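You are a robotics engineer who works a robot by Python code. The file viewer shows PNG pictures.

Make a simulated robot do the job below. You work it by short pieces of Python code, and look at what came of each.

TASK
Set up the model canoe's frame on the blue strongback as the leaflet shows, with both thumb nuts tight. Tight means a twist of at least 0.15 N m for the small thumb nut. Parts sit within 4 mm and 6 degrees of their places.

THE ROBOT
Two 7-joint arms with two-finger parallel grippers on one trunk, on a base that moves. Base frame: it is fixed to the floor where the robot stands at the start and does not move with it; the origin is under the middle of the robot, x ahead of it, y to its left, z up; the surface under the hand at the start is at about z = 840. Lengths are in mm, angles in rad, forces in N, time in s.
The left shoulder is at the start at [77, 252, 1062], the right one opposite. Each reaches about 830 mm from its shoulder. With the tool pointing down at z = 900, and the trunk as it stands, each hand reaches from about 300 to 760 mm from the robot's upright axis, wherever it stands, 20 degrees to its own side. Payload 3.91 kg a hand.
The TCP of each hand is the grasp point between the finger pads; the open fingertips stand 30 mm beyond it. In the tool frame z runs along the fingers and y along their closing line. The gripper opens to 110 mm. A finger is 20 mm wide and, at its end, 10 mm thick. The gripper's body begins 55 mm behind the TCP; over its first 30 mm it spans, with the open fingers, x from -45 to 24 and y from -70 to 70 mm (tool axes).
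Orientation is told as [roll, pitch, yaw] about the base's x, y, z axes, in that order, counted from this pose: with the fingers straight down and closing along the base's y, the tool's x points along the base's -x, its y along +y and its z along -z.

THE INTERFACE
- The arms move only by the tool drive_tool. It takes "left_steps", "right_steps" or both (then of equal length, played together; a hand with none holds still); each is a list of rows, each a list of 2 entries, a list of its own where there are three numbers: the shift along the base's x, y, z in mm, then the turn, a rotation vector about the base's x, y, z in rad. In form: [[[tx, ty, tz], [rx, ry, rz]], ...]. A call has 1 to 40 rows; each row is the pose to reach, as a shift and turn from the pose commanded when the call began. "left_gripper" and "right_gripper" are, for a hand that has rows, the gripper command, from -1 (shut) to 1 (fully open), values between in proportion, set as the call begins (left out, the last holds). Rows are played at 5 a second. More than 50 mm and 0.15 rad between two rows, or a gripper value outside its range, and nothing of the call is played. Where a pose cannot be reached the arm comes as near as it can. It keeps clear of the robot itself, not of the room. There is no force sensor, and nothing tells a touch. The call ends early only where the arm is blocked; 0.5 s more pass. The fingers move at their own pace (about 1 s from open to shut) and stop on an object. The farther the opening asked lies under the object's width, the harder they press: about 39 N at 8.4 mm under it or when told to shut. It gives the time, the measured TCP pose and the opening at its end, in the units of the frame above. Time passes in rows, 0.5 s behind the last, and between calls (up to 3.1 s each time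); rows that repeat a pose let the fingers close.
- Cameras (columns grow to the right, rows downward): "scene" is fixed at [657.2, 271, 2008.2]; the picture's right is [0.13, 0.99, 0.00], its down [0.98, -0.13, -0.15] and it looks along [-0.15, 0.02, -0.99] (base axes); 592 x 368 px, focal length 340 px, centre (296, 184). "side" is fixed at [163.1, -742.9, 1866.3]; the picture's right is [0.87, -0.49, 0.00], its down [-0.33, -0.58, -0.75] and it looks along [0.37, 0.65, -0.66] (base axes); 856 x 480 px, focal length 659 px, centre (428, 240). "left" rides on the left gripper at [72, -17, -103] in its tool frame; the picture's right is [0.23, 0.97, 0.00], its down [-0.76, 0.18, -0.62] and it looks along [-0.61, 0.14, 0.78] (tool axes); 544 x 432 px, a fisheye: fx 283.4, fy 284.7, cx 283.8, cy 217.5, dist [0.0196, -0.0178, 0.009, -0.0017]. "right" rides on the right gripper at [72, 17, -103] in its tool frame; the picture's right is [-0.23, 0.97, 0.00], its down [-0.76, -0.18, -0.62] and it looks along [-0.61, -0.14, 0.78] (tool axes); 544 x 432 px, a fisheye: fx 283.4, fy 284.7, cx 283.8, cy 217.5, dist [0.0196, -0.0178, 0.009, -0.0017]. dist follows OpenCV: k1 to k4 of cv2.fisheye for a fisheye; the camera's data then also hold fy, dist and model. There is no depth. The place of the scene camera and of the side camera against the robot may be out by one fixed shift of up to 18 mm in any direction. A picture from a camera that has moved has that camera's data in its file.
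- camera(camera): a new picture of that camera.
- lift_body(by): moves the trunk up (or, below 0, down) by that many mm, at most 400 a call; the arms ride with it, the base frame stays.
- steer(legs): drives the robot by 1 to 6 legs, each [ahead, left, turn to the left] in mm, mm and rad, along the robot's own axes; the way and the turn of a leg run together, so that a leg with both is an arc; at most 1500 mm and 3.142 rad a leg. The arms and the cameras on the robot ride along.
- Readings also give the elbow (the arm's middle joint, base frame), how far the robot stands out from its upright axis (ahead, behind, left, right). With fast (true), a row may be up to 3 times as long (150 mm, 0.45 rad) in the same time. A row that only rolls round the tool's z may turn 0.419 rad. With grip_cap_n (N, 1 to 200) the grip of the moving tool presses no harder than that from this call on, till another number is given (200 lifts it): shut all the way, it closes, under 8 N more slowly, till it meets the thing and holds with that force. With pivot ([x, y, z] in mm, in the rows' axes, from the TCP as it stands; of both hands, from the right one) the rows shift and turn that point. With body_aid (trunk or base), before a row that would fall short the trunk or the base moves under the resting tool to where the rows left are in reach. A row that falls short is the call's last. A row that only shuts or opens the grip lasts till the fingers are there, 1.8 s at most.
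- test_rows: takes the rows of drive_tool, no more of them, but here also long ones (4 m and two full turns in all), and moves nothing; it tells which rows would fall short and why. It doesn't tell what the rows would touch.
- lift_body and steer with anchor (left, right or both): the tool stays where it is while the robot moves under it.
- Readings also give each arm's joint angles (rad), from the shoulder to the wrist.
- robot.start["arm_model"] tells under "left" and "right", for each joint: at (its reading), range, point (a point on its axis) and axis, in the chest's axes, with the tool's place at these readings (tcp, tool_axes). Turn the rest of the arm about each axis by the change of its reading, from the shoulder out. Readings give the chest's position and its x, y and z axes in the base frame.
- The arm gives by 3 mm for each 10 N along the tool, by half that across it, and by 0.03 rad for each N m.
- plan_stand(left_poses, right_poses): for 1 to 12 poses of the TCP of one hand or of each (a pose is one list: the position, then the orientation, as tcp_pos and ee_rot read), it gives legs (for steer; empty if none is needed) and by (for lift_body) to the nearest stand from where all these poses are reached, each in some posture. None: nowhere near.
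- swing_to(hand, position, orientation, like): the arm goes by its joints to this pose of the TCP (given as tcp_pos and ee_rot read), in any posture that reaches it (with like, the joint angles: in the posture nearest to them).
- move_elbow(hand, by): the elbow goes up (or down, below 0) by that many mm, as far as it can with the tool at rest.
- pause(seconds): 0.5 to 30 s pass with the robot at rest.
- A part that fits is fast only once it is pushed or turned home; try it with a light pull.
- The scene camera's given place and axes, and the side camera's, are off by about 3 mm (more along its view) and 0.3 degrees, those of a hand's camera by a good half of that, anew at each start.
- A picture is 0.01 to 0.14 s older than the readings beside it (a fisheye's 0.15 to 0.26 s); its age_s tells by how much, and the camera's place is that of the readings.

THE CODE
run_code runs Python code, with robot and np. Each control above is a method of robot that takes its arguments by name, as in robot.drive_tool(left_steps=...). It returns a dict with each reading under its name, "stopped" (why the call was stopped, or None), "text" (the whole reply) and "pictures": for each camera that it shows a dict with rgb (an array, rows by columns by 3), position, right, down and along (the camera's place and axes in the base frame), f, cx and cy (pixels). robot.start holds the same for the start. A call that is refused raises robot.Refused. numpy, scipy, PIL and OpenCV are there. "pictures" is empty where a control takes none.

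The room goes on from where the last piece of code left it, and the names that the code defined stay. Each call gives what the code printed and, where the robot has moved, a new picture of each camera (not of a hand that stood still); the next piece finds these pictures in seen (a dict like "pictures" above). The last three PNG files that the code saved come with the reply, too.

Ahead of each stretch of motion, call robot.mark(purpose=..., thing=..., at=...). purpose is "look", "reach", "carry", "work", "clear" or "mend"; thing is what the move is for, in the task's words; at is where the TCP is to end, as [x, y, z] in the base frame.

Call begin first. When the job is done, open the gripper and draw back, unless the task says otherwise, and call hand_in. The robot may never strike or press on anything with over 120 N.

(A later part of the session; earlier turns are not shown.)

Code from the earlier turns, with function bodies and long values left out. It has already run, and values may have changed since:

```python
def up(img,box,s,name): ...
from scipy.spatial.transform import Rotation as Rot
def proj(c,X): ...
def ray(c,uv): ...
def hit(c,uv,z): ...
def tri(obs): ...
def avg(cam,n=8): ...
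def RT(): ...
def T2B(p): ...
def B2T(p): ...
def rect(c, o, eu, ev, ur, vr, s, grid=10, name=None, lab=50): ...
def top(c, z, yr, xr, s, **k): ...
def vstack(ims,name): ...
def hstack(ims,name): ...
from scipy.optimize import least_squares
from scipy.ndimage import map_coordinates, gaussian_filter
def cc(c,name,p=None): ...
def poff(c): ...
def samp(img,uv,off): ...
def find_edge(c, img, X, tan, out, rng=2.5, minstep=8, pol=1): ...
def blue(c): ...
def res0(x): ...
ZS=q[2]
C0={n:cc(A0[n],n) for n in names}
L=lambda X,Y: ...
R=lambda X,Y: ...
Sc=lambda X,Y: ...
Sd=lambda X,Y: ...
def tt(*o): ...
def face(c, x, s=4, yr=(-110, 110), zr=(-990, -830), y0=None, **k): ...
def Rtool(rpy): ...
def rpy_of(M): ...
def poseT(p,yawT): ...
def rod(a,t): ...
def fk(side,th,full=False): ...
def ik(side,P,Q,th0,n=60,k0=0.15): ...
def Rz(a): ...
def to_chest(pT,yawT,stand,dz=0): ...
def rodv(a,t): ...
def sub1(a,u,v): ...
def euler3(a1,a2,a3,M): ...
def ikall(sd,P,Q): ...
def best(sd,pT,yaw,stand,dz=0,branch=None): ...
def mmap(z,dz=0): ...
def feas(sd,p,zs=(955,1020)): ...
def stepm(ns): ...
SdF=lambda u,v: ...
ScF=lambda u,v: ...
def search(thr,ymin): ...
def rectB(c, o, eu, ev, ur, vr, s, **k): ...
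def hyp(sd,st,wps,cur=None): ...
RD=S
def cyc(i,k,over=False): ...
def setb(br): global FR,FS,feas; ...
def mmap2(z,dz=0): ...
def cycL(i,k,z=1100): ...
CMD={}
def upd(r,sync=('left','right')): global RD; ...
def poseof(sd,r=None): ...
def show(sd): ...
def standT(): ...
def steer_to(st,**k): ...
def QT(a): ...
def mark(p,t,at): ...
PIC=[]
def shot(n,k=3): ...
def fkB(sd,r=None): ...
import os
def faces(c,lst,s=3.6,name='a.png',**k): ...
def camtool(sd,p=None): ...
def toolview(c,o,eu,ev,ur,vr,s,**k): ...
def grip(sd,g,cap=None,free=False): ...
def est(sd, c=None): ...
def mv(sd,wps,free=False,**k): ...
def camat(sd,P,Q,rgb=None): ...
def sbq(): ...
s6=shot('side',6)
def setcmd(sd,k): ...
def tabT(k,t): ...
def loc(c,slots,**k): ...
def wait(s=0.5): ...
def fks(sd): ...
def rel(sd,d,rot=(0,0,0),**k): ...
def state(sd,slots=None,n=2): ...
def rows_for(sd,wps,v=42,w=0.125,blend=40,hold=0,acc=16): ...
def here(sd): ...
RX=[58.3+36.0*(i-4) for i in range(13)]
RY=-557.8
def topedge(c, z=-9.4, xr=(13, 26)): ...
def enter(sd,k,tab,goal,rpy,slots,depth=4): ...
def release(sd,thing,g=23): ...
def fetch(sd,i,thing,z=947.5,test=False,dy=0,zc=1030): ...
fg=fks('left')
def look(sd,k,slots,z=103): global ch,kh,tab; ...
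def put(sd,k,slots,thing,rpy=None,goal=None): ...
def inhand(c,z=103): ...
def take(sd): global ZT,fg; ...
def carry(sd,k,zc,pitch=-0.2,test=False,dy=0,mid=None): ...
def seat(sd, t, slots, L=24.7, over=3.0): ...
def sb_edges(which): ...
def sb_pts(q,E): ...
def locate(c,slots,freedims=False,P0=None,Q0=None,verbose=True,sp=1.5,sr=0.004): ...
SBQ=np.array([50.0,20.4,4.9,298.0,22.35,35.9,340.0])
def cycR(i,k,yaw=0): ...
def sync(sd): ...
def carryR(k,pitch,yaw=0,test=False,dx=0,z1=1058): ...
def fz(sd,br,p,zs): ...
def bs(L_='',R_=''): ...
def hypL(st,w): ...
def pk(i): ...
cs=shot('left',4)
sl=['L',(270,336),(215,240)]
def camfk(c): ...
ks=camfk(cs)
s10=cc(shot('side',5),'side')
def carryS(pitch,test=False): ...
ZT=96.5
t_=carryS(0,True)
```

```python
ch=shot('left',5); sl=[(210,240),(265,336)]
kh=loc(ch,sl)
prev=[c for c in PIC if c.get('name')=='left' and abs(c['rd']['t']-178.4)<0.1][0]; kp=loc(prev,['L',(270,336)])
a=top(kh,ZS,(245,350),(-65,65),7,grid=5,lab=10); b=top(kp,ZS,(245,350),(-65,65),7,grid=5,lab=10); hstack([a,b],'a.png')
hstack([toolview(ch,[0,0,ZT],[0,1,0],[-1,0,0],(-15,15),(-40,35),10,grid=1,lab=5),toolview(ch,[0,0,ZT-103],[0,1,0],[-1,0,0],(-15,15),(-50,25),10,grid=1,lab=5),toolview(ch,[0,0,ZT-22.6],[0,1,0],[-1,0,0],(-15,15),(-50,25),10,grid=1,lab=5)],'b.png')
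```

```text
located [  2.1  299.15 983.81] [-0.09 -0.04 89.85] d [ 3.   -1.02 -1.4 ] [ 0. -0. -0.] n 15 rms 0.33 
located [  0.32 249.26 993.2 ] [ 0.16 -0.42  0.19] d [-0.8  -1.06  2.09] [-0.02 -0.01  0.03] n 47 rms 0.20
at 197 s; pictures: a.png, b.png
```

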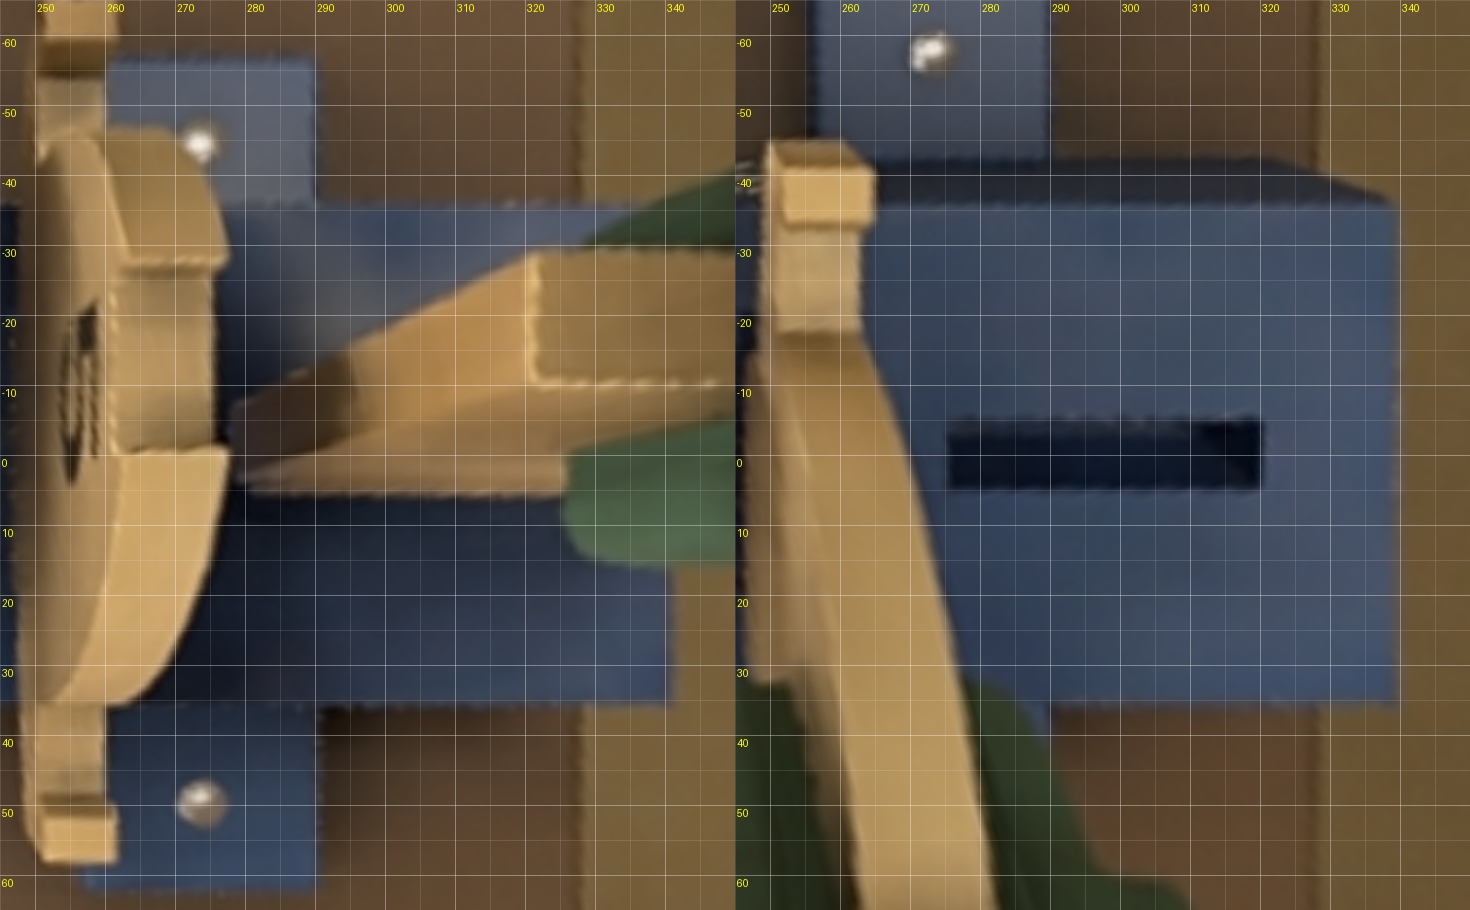

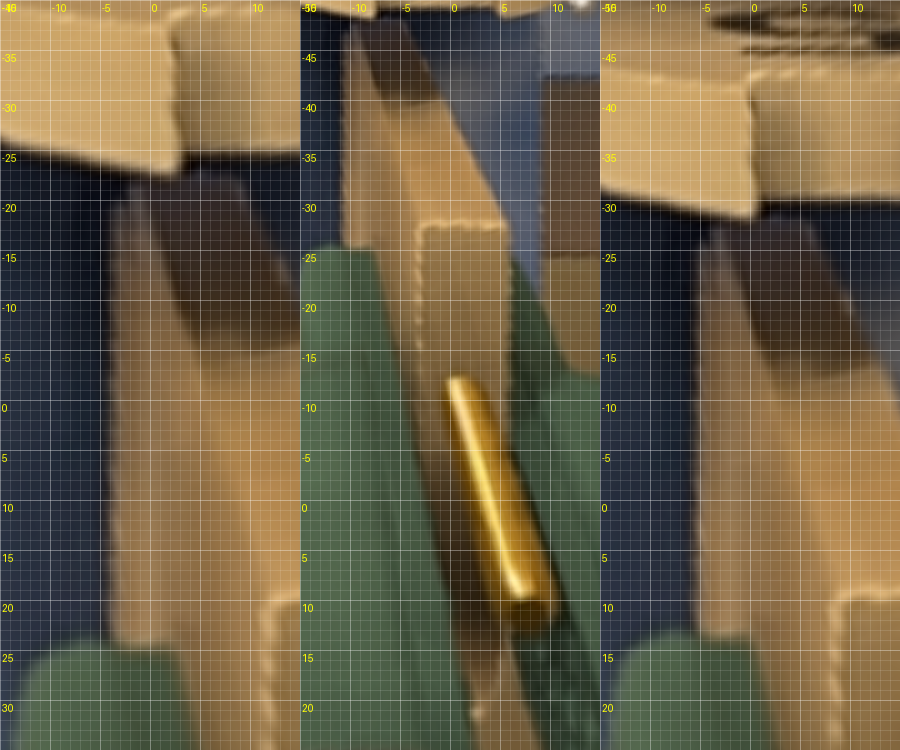

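```python
def locate(c,slots,freedims=False,P0=None,Q0=None,verbose=True,sp=1.5,sr=0.004):
    sd=c['name']; img=blue(c); f=c['rgb'].astype(float); isblue=(f[...,2]>f[...,0]*1.15+3)&(f[...,2]>f[...,1]*1.02); chroma=f[...,2]-f[...,0]
    x=np.r_[np.zeros(6),SBQ]; ct=camtool(sd)
    def cam(x):
        P=P0+RT()@x[:3]; Q=Rot.from_rotvec(RT()@x[3:6]).as_matrix()@Q0; o=dict(ct); o['position']=P+Q@ct['position']
        for k in('right','down','along'): o[k]=Q@ct[k]
        return o
    for rng in (5,2.5,1.5):
        E=sb_edges(slots); X,Tn,O=sb_pts(np.r_[sbq()[:4],x[6:]],E); k=cam(x); uv,nn,ok=find_edge(k,img,X,Tn,O,rng=rng,minstep=6)
        uv2,_,ok2=find_edge(k,chroma,X,Tn,O,rng=rng,minstep=8)
        u=np.clip(np.round(uv2-2.5*nn).astype(int),0,[543,431]); brown=(chroma[u[:,1],u[:,0]]<-8)&ok2&np.array([e[0] in('side','end') for e in E])
        uv=np.where(brown[:,None],uv2,uv); ok=ok|brown
        for d in (1.5,3):
            u=np.clip(np.round(uv+d*nn).astype(int),0,[543,431]); ok&=isblue[u[:,1],u[:,0]]
        u=np.clip(np.round(uv-2*nn).astype(int),0,[543,431]); o_=f[u[:,1],u[:,0]]; ok&=(o_.sum(1)>6)&~((o_[:,1]>o_[:,0]*1.08)&(o_[:,1]>o_[:,2]*1.08))
        E=[e for e,o in zip(E,ok) if o]; uv=uv[ok]; nn=nn[ok]; Xf=X[ok]
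        def res(x):
            X=sb_pts(np.r_[sbq()[:4],x[6:]],E)[0] if freedims else Xf
            return np.r_[((proj(cam(x),X)-uv)*nn).sum(1)/0.3,x[:3]/sp,x[3:6]/sr,(x[6:]-SBQ)/([.001,.3,.3,1,.5,1,1] if freedims else .001)]
        s=least_squares(res,x,loss='soft_l1',x_scale='jac'); x=s.x
    k=cam(x); k['rgb']=c['rgb']; k['name']=sd; P=B2T(P0)+x[:3]; Q=Rot.from_rotvec(RT()@x[3:6]).as_matrix()@Q0
    if verbose: print('located',P,np.degrees(rpy_of(RT().T@Q)),'d',x[:3],np.degrees(x[3:6]),'n',len(E),'end',sum(e[0]=='end' for e in E),'rms %.2f'%(np.median(np.abs(s.fun[:len(E)]))*.3*1.5),x[6:] if freedims else '')
    k['P']=P; k['Q']=Q
    return k
kp=loc(prev,['L',(270,336)],freedims=True); kp=loc(prev,['L',(270,336)])
sl=[(210,240),(265,336)]; kh=loc(ch,sl)
print(inhand(ch,ZT))
tab=np.array([-1.7,0.65,ZT]); print(tabT(kh,tab))
```

```text
located [  1.   250.18 991.48] [ 0.17 -0.4   0.19] d [-0.13 -0.14  0.37] [-0.   -0.    0.03] n 51 end 11 rms 0.16 [ 50.    20.4    5.04 298.34  22.29  35.48 339.71]
located [  0.16 249.23 993.78] [ 0.18 -0.41  0.18] d [-0.96 -1.09  2.67] [ 0.   -0.01  0.02] n 51 end 11 rms 0.17 
located [  2.17 297.78 984.18] [-0.09 -0.04 89.85] d [ 3.07 -2.39 -1.03] [-0.01 -0.    0.  ] n 17 end 3 rms 0.12 
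[19.71 -3.8   4.78]
[  1.67 299.54 887.69]
at 197 s; pictures: none, as the robot has not moved
```

```python
def put(sd,k,slots,thing,rpy=None,goal=None,yaw=0):
    a=np.degrees(rpy_of(RT().T@kh['Q'])); rpy=rpy or [a[0]*0.6,a[1],yaw+(a[2]-yaw)*0.6]; goal=goal or (0,50*k)
    kk,t=enter(sd,kh,tab,goal,rpy,slots,depth=5)
    if t[2]>ZS-2: print('NOT IN'); return False
    mark('work',thing,[goal[0],goal[1],858+tab[2]]); kk=seat(sd,t,slots); t=tabT(kk,tab); print('seated tab',t,'press mm',kk['P'][2]-B2T(CMD[sd][0])[2],fks(sd))
    return t[2]<ZS-22.5
ok=put('left',6,sl,'stem',goal=(0.1,298),yaw=90); print(ok)
```

```text
tab now [  1.67 299.54 887.69]
located [  0.2  295.08 977.83] [-0.31 -0.15 89.88] d [ 3.31 -2.98 -1.67] [-0.02 -0.   -0.12] n 20 end 2 rms 0.16 
lag [-0.7  -0.57  3.98] tab [  0.07 297.02 881.34]
NOT IN
False
at 198 s; pictures: scene, left, side
```

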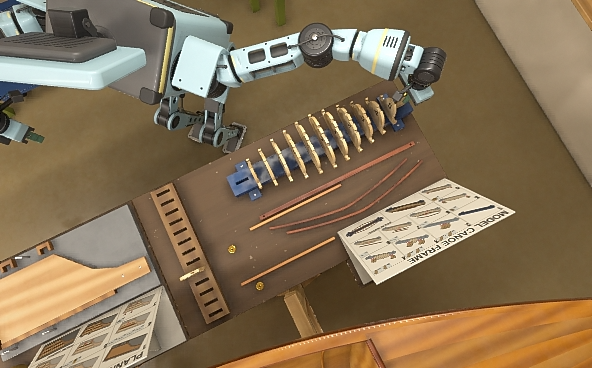

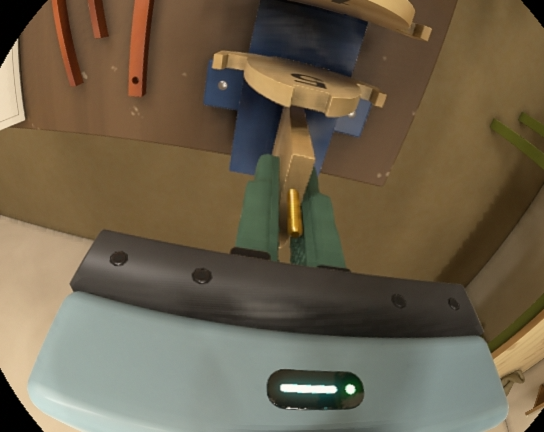

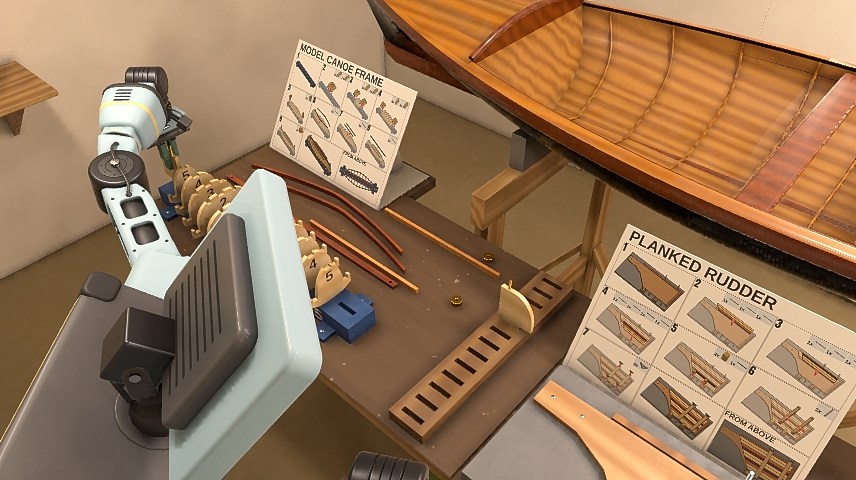

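```python
c30=shot('left',6); k30=loc(c30,sl)
# foot screws from well located pictures
def screw(k,X0,r=7):
    I=np.array(top(k,X0[2],(X0[1]-r,X0[1]+r),(X0[0]-r,X0[0]+r),10,grid=0)).astype(float)
    m=(I[...,0]-I[...,2]); bg=np.median(np.r_[m[:8].ravel(),m[-8:].ravel(),m[:,:8].ravel(),m[:,-8:].ravel()]); m=gaussian_filter(m,3)
    w=(m>bg*0.5); yy,xx=np.nonzero(w); return np.array([X0[0]-r+(yy.mean()+.5)/10,X0[1]-r+(xx.mean()+.5)/10,X0[2]]),np.sqrt(w.sum()/np.pi)/10
good=[(c,s_) for c,s_ in [([c for c in PIC if c.get('name')=='left' and abs(c['rd']['t']-t)<0.1][0],s_) for t,s_ in [(38.0,[-3,-2,-1,2,3,4,5,'L']),(67.4,[3,4,5,'L']),(82.9,[4,5,'L']),(162.3,[5,'L']),(178.4,['L'])]]]
obs=[[],[]]
for c,s_ in good:
    k=loc(c,s_,verbose=False)
    for j,sg in enumerate((-1,1)):
        try:
            X,r=screw(k,[55*sg,280,851]); print(c['rd']['t'],sg,X,round(r,1))
            if 2.5<r<5.5: obs[j].append((k,proj(k,T2B(X))))
        except Exception as e: print(e)
for j in (0,1): print(tt(*obs[j]))
for k in (kh,k30): print(screw(k,[-55,280,851]),screw(k,[55,280,851]))
hstack([top(k30,ZS,(245,350),(-65,65),7,grid=5,lab=10),top(k30,851,(245,350),(-65,65),7,grid=5,lab=10)],'a.png')
```

```text
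located [  0.21 295.06 977.87] [-0.31 -0.15 89.93] d [ 3.33 -3.   -1.63] [-0.02 -0.   -0.08] n 20 end 3 rms 0.17 
38.0 -1 [-54.99 279.28 851.  ] 4.7
38.0 1 [ 54.97 279.01 851.  ] 4.4
67.4 -1 [-55.09 279.51 851.  ] 4.6
67.4 1 [ 54.68 278.93 851.  ] 4.2
82.9 -1 [-55.01 279.67 851.  ] 4.5
82.9 1 [ 54.62 279.31 851.  ] 4.3
162.3 -1 [-54.93 279.6  851.  ] 4.6
162.3 1 [ 54.59 279.51 851.  ] 4.4
178.4 -1 [-54.36 280.17 851.  ] 4.6
178.4 1 [ 55.26 279.32 851.  ] 7.5
(array([-54.81, 280.24, 850.05]), [array([-0. ,  0.1]), array([-0.1,  0.2]), array([-0.1,  0.1]), array([0.2, 0.1]), array([ 0. , -0.6])])
(array([ 55.32, 280.03, 849.81]), [array([ 0. , -0.2]), array([0.1, 0. ]), array([-0. ,  0.1]), array([-0. ,  0.1])])
(array([-53.5 , 278.69, 851.  ]), np.float64(6.143711118182063)) (array([ 54.67, 280.03, 851.  ]), np.float64(4.568193968978257))
(array([-53.24, 278.79, 851.  ]), np.float64(6.23601786359482)) (array([ 54.86, 279.99, 851.  ]), np.float64(4.537431370100002))
at 198 s; pictures: a.png
```

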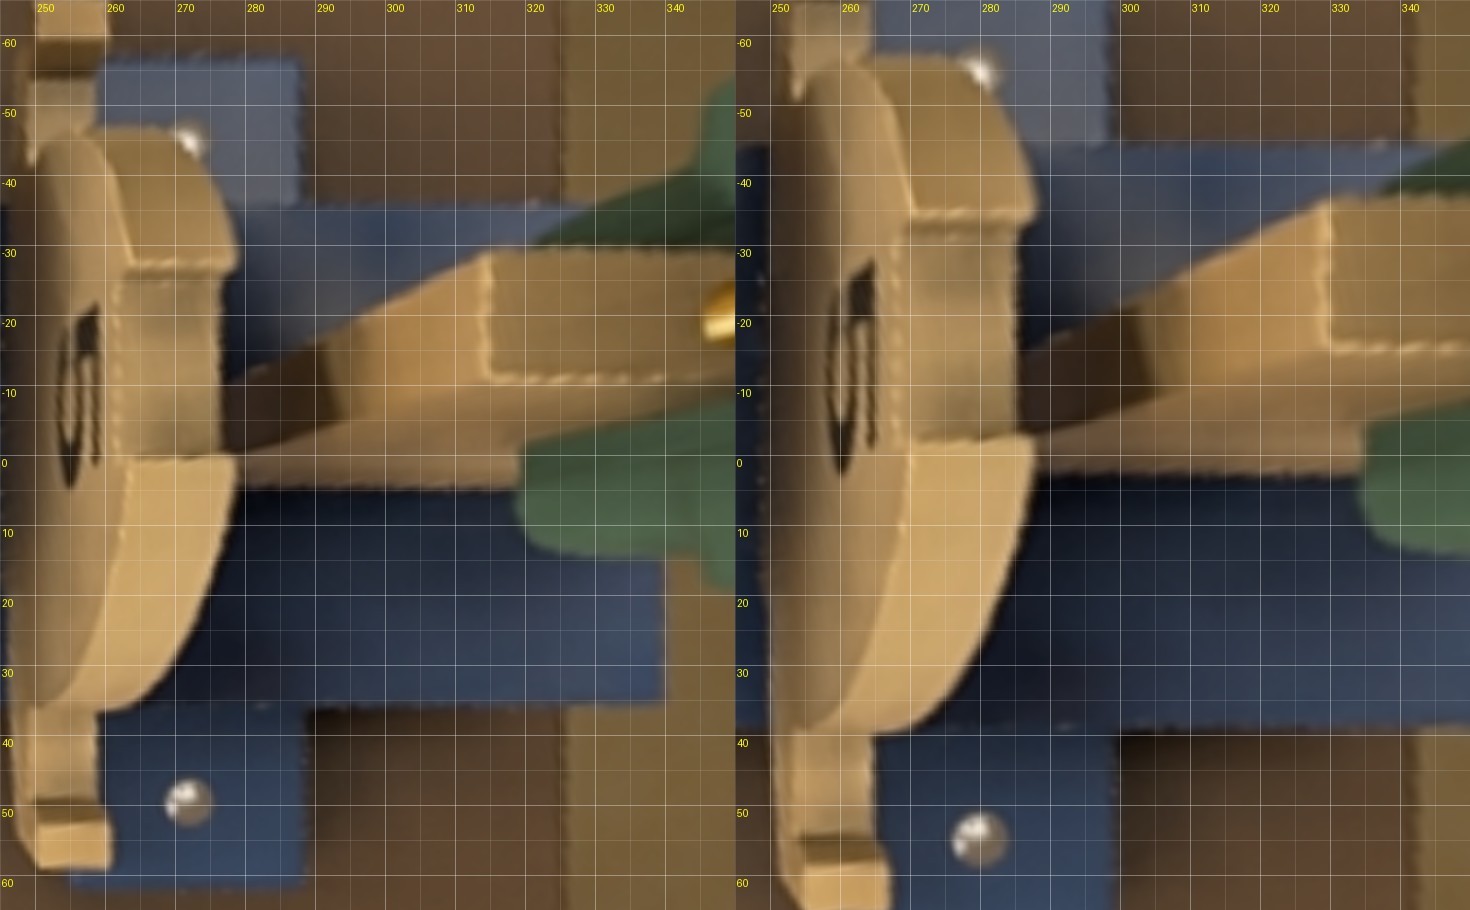

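```python
mark('mend','stem',[0,297,955])
f0=fks('left')[0]
rel('left',[[0,0.3,3.6],[0,1.8,3.8],[0,1.8,-1.5]],v=3,blend=0.5,hold=1,quiet=True)
f1=fks('left')[0]; print(f1-f0); k=loc(shot('left',3),sl); t=tabT(k,tab); print(t)
if t[2]<ZS-3.5:
    mark('work','stem',[0,297,955]); kk=seat('left',t,sl); print('seated',tabT(kk,tab),kk['P'][2]-B2T(CMD['left'][0])[2])
```

```text
[ 2.08  1.28 -4.5 ]
located [  1.25 297.58 975.27] [ 0.2  -0.   89.87] d [ 2.29 -1.76  0.27] [-0.01 -0.    0.01] n 21 end 3 rms 0.13 
[  0.26 299.29 878.78]
located [  0.76 296.77 955.1 ] [-0.19 -0.17 89.85] d [ 2.9  -2.51 -0.65] [-0.01 -0.   -0.01] n 18 end 2 rms 0.09 
seated [  0.43 298.76 858.61] 3.305644810896183
at 200 s; pictures: scene, left, side
```

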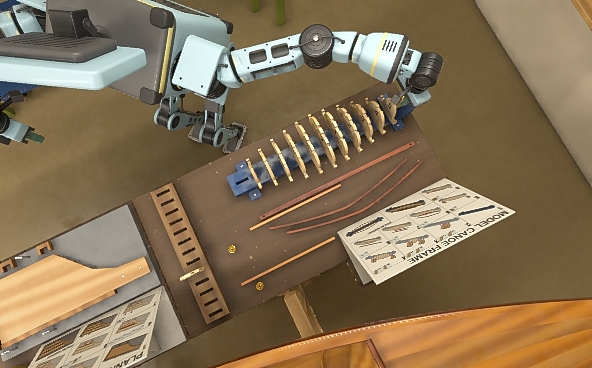

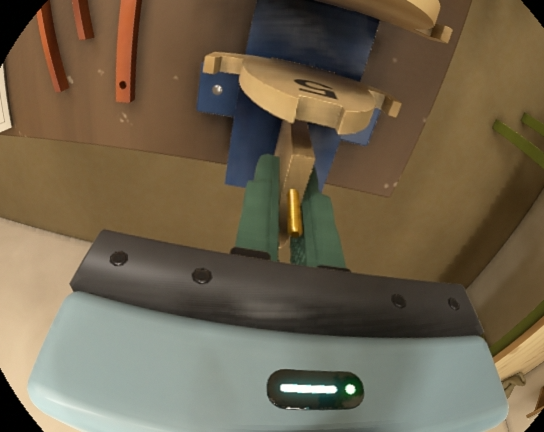

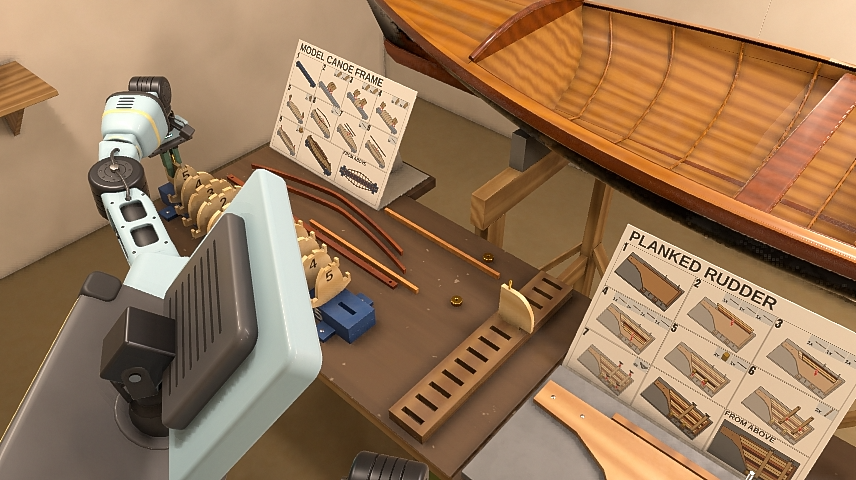

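```python
release('left','stem'); sync('left'); p,Q=here('left')
w=[(p+[0,-2,62],Q,25),([-5,235,1030],88),([60,-130,1038],0),([RX[8],RY,1025],-90),([RX[8],RY,990],-90,25),([RX[8],RY,944],-90,14)]
t_=mv('left',w,test=True,blend=[12,25,100,18,10]); print(t_)
if 'every' in t_[1]:
    mark('reach','stem',[RX[8],RY,944]); mv('left',w,blend=[12,25,100,18,10])
```

```text
open 23.0
(35, 'every row is in reach')
t208.5 left T [ 202.02 -557.22  943.1 ] rpy [  0.06   0.29 -89.52] open 23.0 q [-0.54  2.46  0.85  1.08  2.08 -1.41 -0.51]
    rows 35 off aim [-0.28  0.58 -0.9 ] [ 0.29 -0.06  0.48]
at 208 s; pictures: scene, left, side
```

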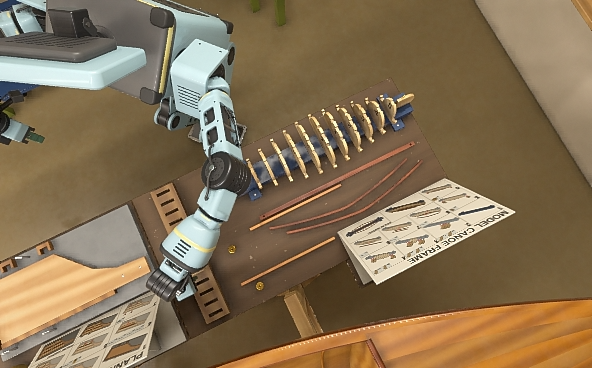

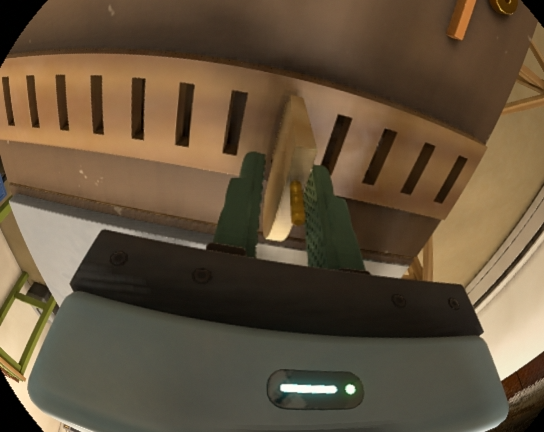

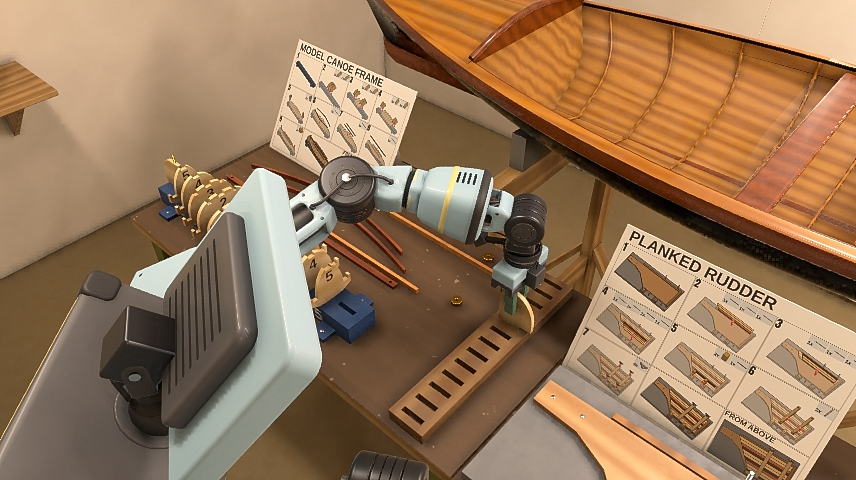

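```python
def carryS2(pitch,test=False):
    p,Q=here('left'); dz=ZT-103
    w=[(p+[0,0,50],Q,22),([150,-490,1022],[0,pitch,-90]),([0,-330,1022],[0,pitch,-90]),([0,-298,1016+dz],[0,pitch,-90],25),([0,-298,994+dz],[0,pitch,-90],7)]
    return mv('left',w,blend=[15,40,18,8],test=test)
ZT=97; t_=carryS2(0,True); print(t_)
if 'every' in t_[1]:
    take('left'); mark('carry','stem',[0,-298,955]); carryS2(fg[1][1])
```

```text
(16, 'every row is in reach')
t209.1 left T [ 202.34 -557.54  943.5 ] rpy [  0.06   0.29 -89.52] open 8.2 q [-0.53  2.46  0.85  1.08  2.08 -1.42 -0.51]
    off aim [ 0.04  0.26 -0.5 ]
(array([ 200.94, -556.01,  944.35]), array([  0.08,   0.23, -89.59])) ZT 98.02653048034597
t213.3 left T [  -1.38 -296.9   988.2 ] rpy [  0.17   0.11 -90.09] open 8.2 q [-0.43  1.45  1.47  2.33  1.86 -1.96 -0.04]
    rows 16 off aim [-1.38  1.1  -0.83] [-0.11 -0.17 -0.09]
at 213 s; pictures: scene, left, side
```

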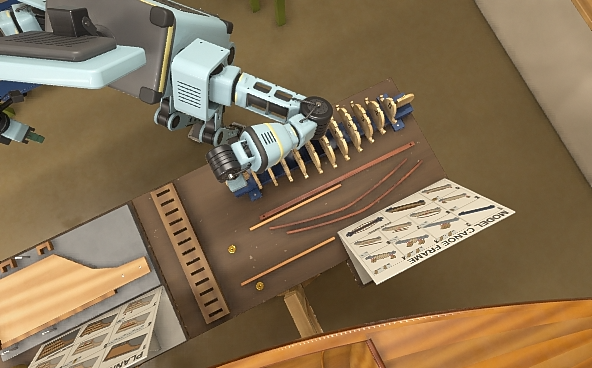

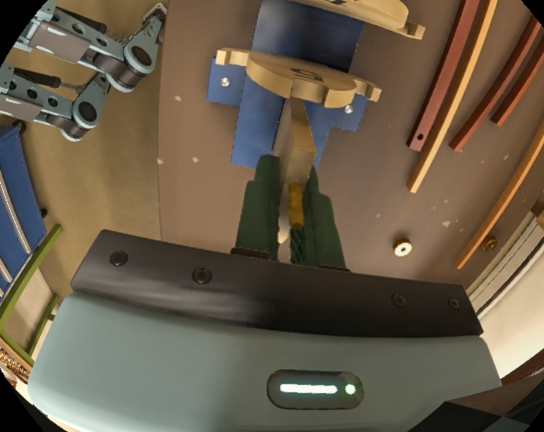

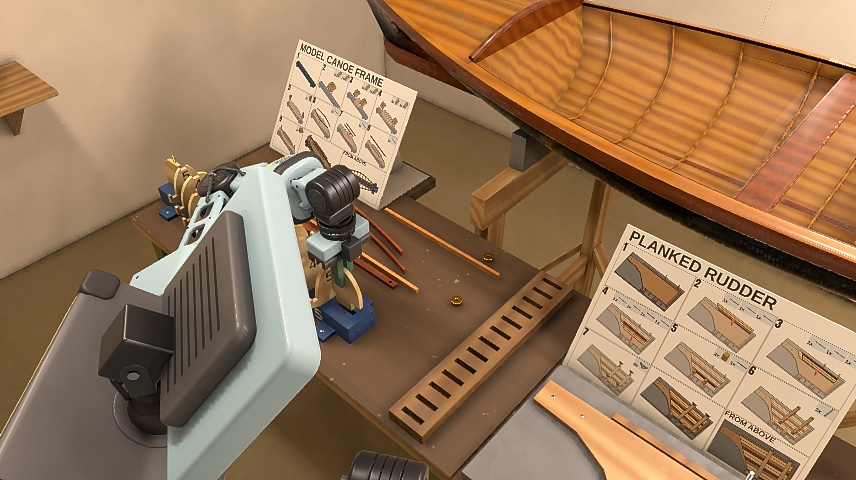

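```python
ch=shot('left',5); sl=[(-240,-210),(-336,-265)]; kh=loc(ch,sl); ih=inhand(ch,ZT); print(ih)
print(screw(kh,[-55,-280,850]),screw(kh,[55,-280,850]))
tab=np.array([ih[0]-20.7,ih[1]+4.45,ZT]); print(tab,tabT(kh,tab))
hstack([top(kh,ZS,(-350,-245),(-65,65),6,grid=5,lab=10),toolview(ch,[0,0,ZT],[0,1,0],[-1,0,0],(-15,15),(-40,35),10,grid=1,lab=5),toolview(ch,[0,0,ZT-103],[0,1,0],[-1,0,0],(-15,15),(-50,25),10,grid=1,lab=5)],'a.png')
```

```text
located [  -0.86 -296.67  988.2 ] [  0.14   0.14 -90.06] d [ 0.35  1.09 -0.62] [ 0.01 -0.    0.03] n 20 end 3 rms 0.14 
[19.51 -3.59  9.62]
(array([ -54.75, -280.45,  850.  ]), np.float64(4.4190849185522065)) (array([  53.46, -278.64,  850.  ]), np.float64(5.821003984216513))
[-1.19  0.86 98.03] [   0.25 -297.63  890.17]
at 213 s; pictures: a.png
```

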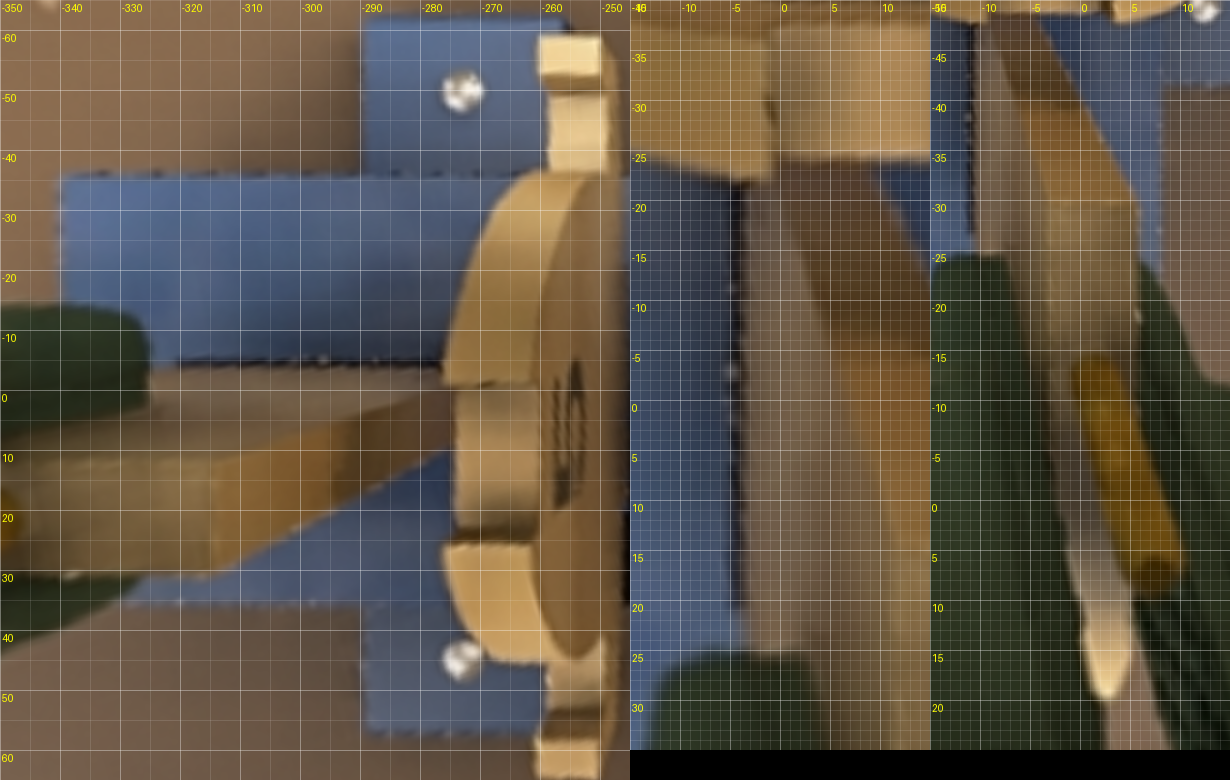

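```python
print(B2T(RD['left_elbow']))
tab=np.array([1.5,0.75,ZT]); print(tabT(kh,tab))
if RD['left_elbow'][2]>1090:
    ok=put('left',-6,sl,'stem',goal=(0,-298),yaw=-90); print(ok,B2T(RD['left_elbow'])); show('left')
```

```text
[ -43.66  -20.71 1055.4 ]
[   0.14 -294.93  890.18]
at 213 s; pictures: none, as the robot has not moved
```

```python
mark('carry','stem',[0,-298,956])
r=upd(robot.move_elbow(hand='left',by=70),sync=()); print(r['text'][:200]); show('left'); print(B2T(RD['left_elbow']))
```

```text
t: 214.7
left_tcp_pos: [458.2, 123.0, 988.1]
left_ee_rot: [0.003, 0.002, -1.244]
left_opening: 8.2
left_joint angles: [-0.97, 1.44, 1.984, 2.325, 1.885, -1.899, -0.065]
left_elbow: [319.5, 377.1, 1071
t214.7 left T [  -1.32 -297.03  988.1 ] rpy [  0.17   0.11 -90.09] open 8.2 q [-0.97  1.44  1.98  2.33  1.89 -1.9  -0.07]
[ -50.65  -11.77 1071.1 ]
at 215 s; pictures: scene, side
```

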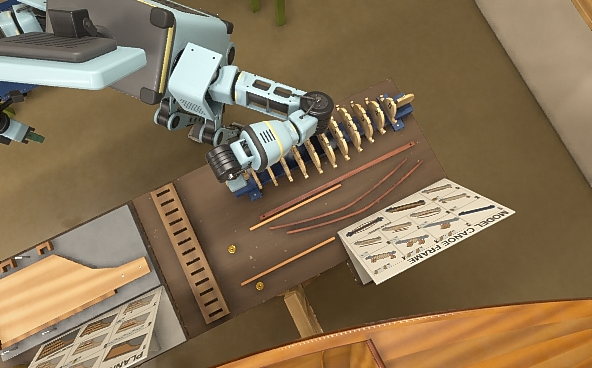

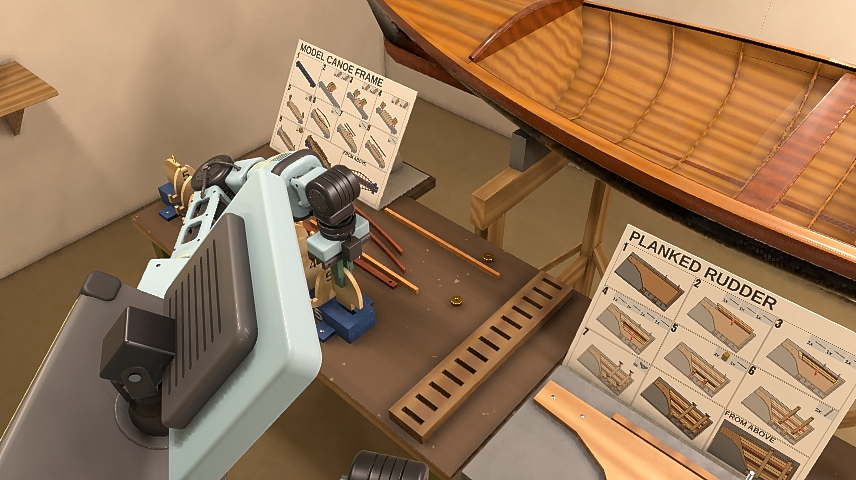

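```python
ch=shot('left',5); kh=loc(ch,sl); print(screw(kh,[-55,-280,850]),tabT(kh,tab))
a=np.degrees(rpy_of(RT().T@kh['Q']))
kk,t=enter('left',kh,tab,(0,-298.2),[a[0]*.6,a[1],-90],sl,depth=5); print(B2T(RD['left_elbow']))
if t[2]<ZS-3 and RD['left_elbow'][2]>1055:
    mark('work','stem',[0,-299,956]); kk=seat('left',t,sl); print('seated',tabT(kk,tab),kk['P'][2]-B2T(CMD['left'][0])[2],B2T(RD['left_elbow'])); show('left')
```

```text
located [  -0.63 -296.86  988.17] [  0.05   0.17 -90.1 ] d [ 2.51  0.57 -1.14] [-0.   -0.    0.08] n 23 end 3 rms 0.18 
(array([ -54.71, -280.43,  850.  ]), np.float64(4.41548191353528)) [   0.21 -295.07  890.15]
tab now [   0.21 -295.07  890.15]
located [  -0.17 -298.54  976.27] [ -0.08   0.12 -89.59] d [ 1.15  2.45 -0.26] [ 0.01 -0.    0.07] n 20 end 3 rms 0.25 
lag [ 1.99 -0.44 -0.63] tab [   0.43 -296.82  878.24]
[ -47.36  -11.1  1066.3 ]
located [  -0.69 -299.05  955.75] [  0.25   0.23 -89.43] d [ 1.16  1.97 -1.12] [ 0.01 -0.    0.02] n 18 end 2 rms 0.14 
seated [   0.47 -297.14  857.74] 2.4274576160435117 [ -55.75   -7.82 1066.2 ]
t216.7 left T [  -1.81 -300.03  955.7 ] rpy [  0.4    0.29 -89.46] open 8.2 q [-0.91  1.42  1.81  2.36  1.8  -1.82 -0.07]
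at 217 s; pictures: scene, left, side
```

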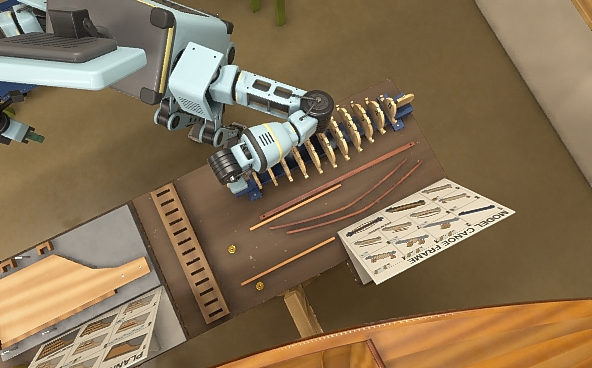

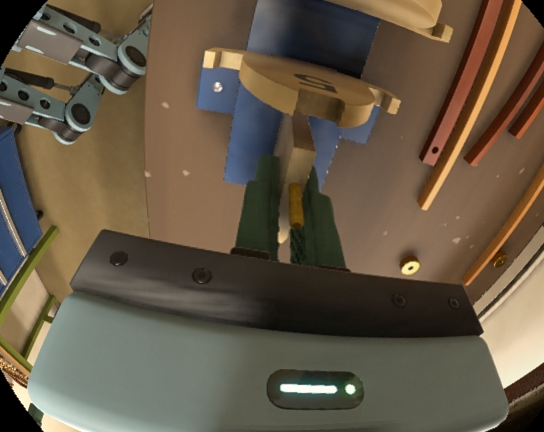

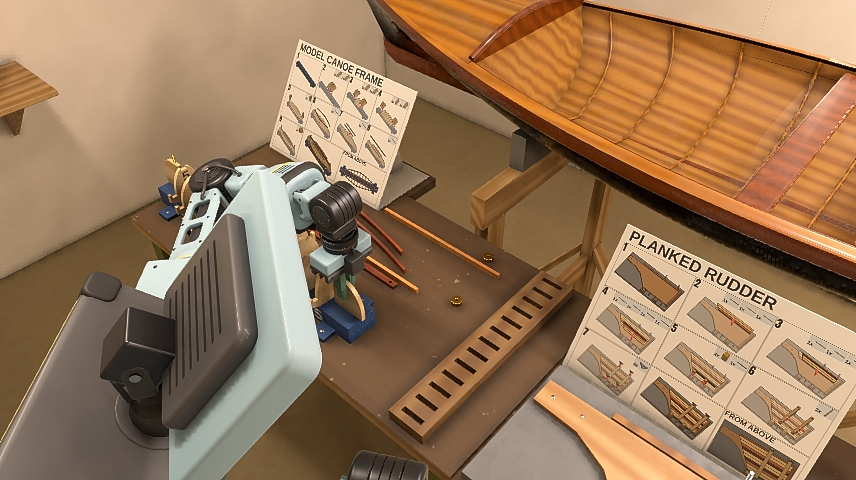

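```python
cA=C0['side']; cB=C0['scene']
TL=np.array([444.4,334.9,1105]); BLx=287.; ev=np.array([BLx-444.4,0,839-1105]); Lh=np.linalg.norm(ev); ev/=Lh
s11=cc(shot('side',8),'side')
a=rect(cc(s6,'side'),TL,[0,-1,0],ev,(0,425),(0,Lh),3.6,grid=0,name='a.png')
b=top(C0['left'],846,(-330,320),(110,290),2.45,grid=10); sc=cc(shot('scene',8),'scene'); d=top(sc,846,(-330,320),(110,290),2.45,grid=10)
vstack([b,d],'b.png')
```

```text
at 217 s; pictures: a.png, b.png
```

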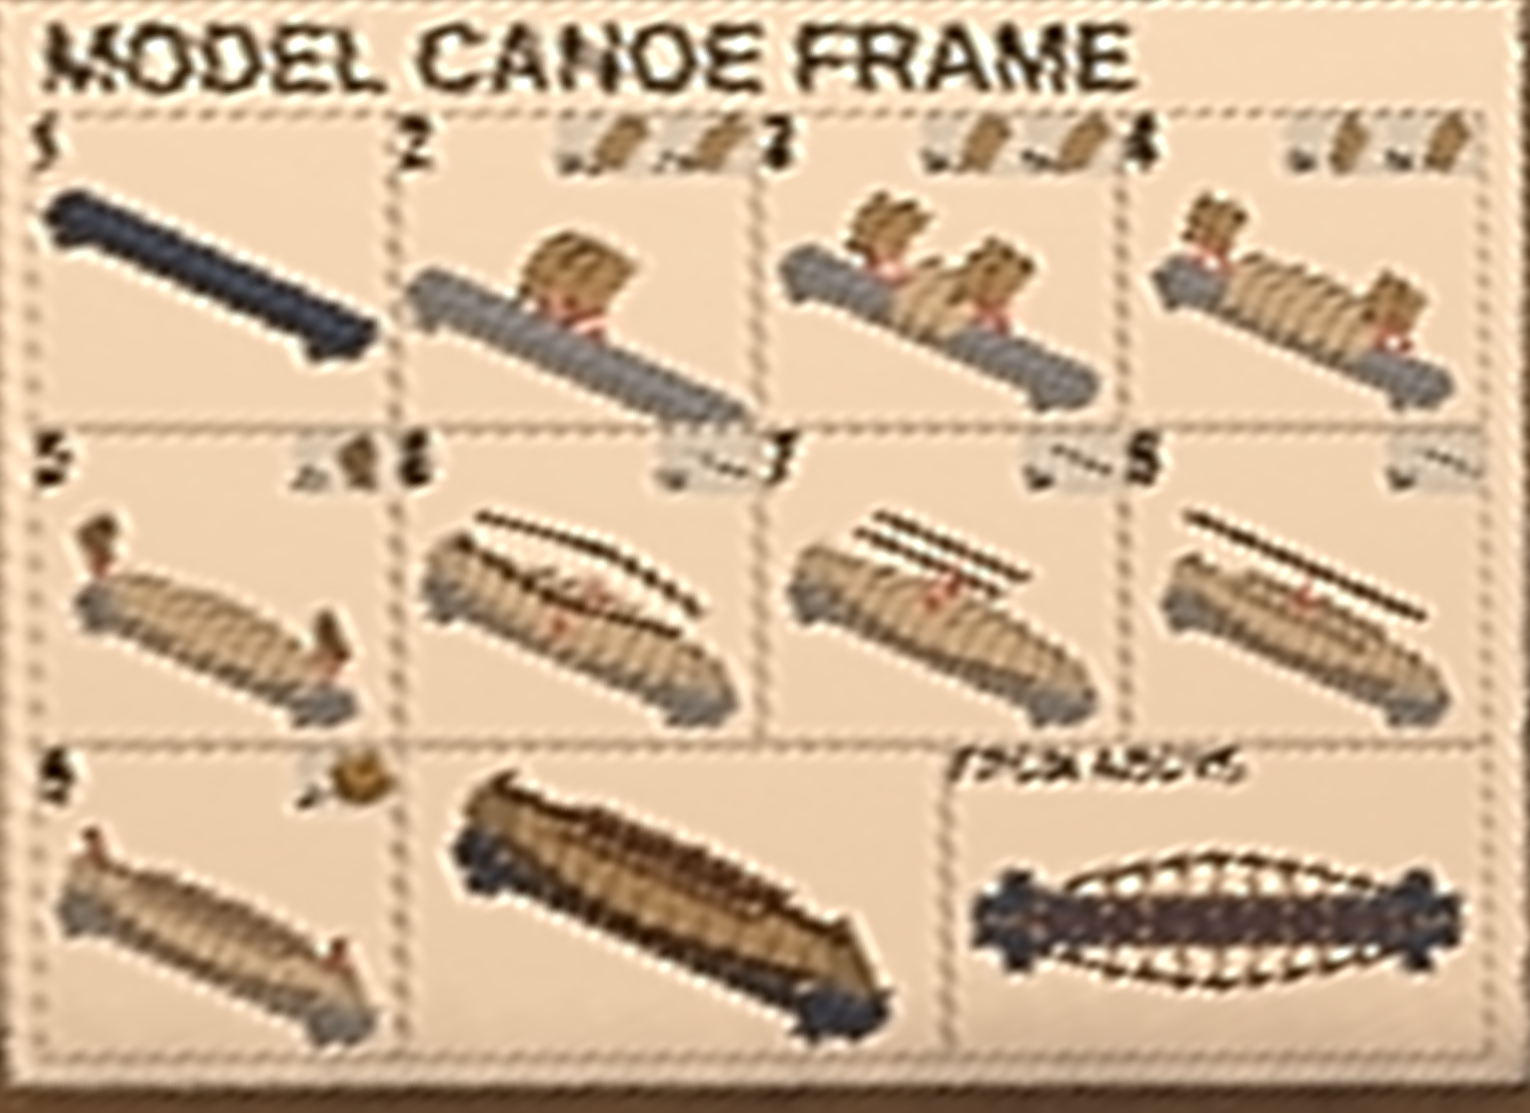

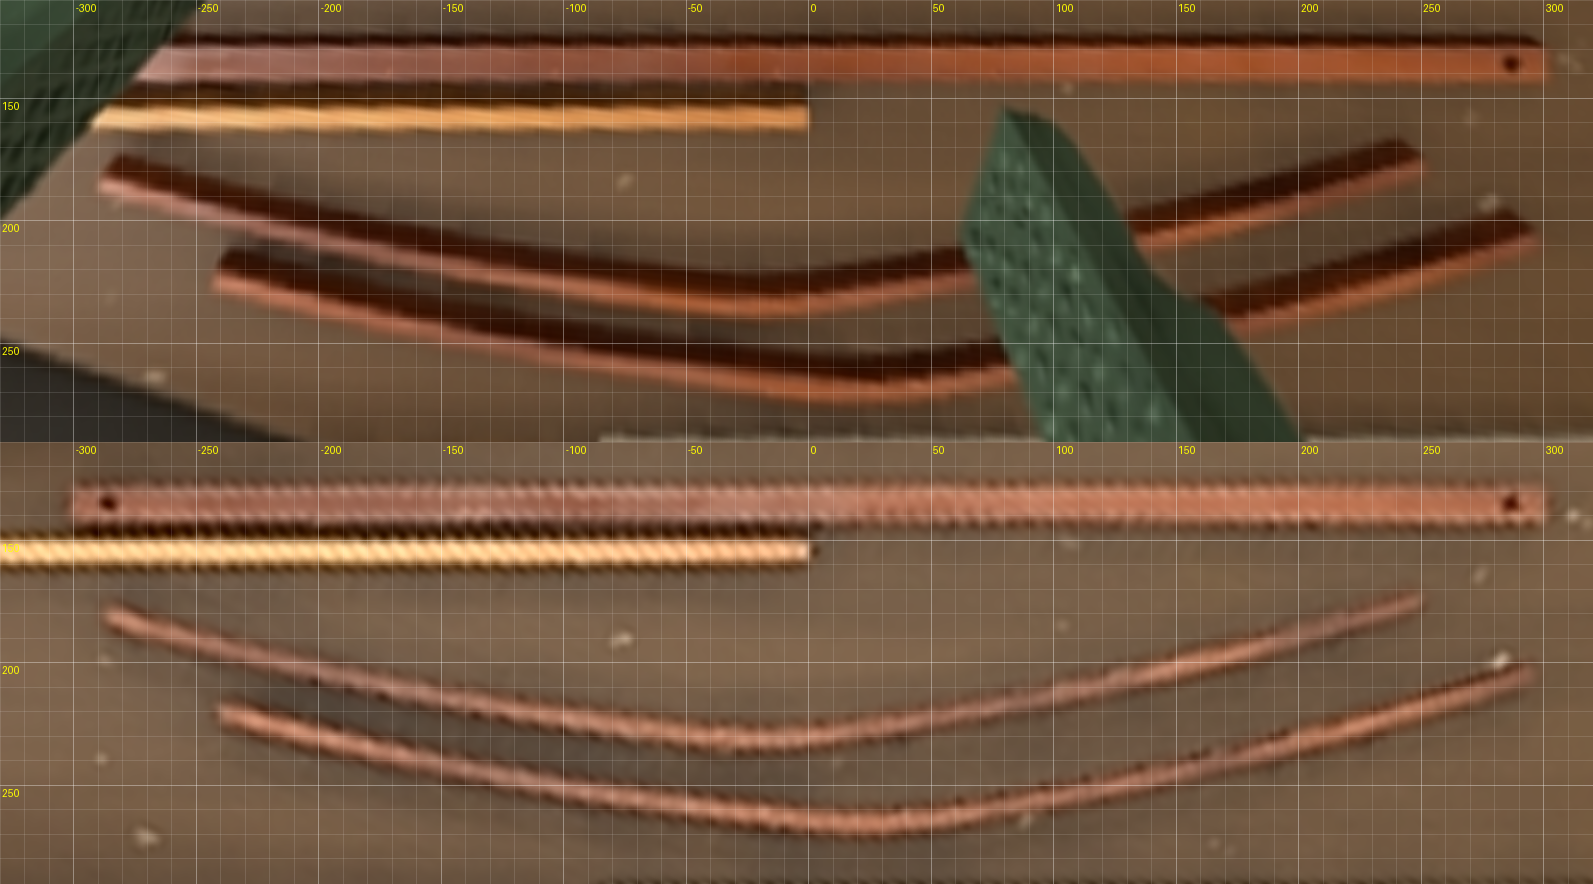

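```python
def relat(st,pT,yawT):
    # the T pose now that becomes (pT,yawT) once the base stands at st
    s0=standT(); h0,h1=np.radians(s0[2]),np.radians(st[2]); p=Rz(h0-h1)@(np.array(pT,float)-[st[0],st[1],0])+[s0[0],s0[1],0]
    return p,yawT+s0[2]-st[2]
S4=(-355,-175,25)
gp=[([232,6,960],-86),([232,6,872],-86),([225,6,940],-86),([150,30,1040],-86),([80,60,1040],-45),([80,60,1040],0),([80,60,1040],45),([-88,-25,1030],94),([-88,-25,935],94),([-88,-25,1020],94),([100,0,1030],0),([264,1,960],-94),([264,1,872],-94),([200,0,960],-94),([88,-25,1000],-94),([88,-25,935],-94),([88,-25,1020],-94)]
print(hyp('right',S4,gp))
print(hyp('right',S4,[([155,-200,960],-90),([155,-200,872],-90),([155,-200,1020],-90),([-33,-25,1030],-90),([-33,-25,992],-90),([-33,-25,1030],-90),([308,-300,960],-90),([308,-300,872],-90),([200,-250,1020],-90),([33,-25,992],-90)]))
pp,yy=relat(S4,[15,375,1090],-90); print(pp,yy)
p,Q=here('left')
w=[(p+[0,-1,55],Q,22),([8,-360,1025],-92),(pp,yy)]
t_=mv('left',w,test=True,blend=[10,25]); print(t_)
if 'every' in t_[1]:
    release('left','stem'); mark('clear','stem',pp); mv('left',w,blend=[10,25]); print(B2T(RD['left_elbow']))
```

```text
every row is in reach
every row is in reach
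[ 113.92 -553.69 1090.  ] -162.63624865039048
(16, 'every row is in reach')
open 23.1
t221.0 left T [ 114.68 -553.13 1090.2 ] rpy [  -0.06   -0.06 -162.34] open 23.1 q [-0.44  2.37  1.31  1.28  1.92 -1.83 -1.49]
    rows 16 off aim [0.76 0.56 0.2 ] [0.04 0.07 0.29]
[  23.07 -272.59 1195.4 ]
at 221 s; pictures: scene, left, side
```

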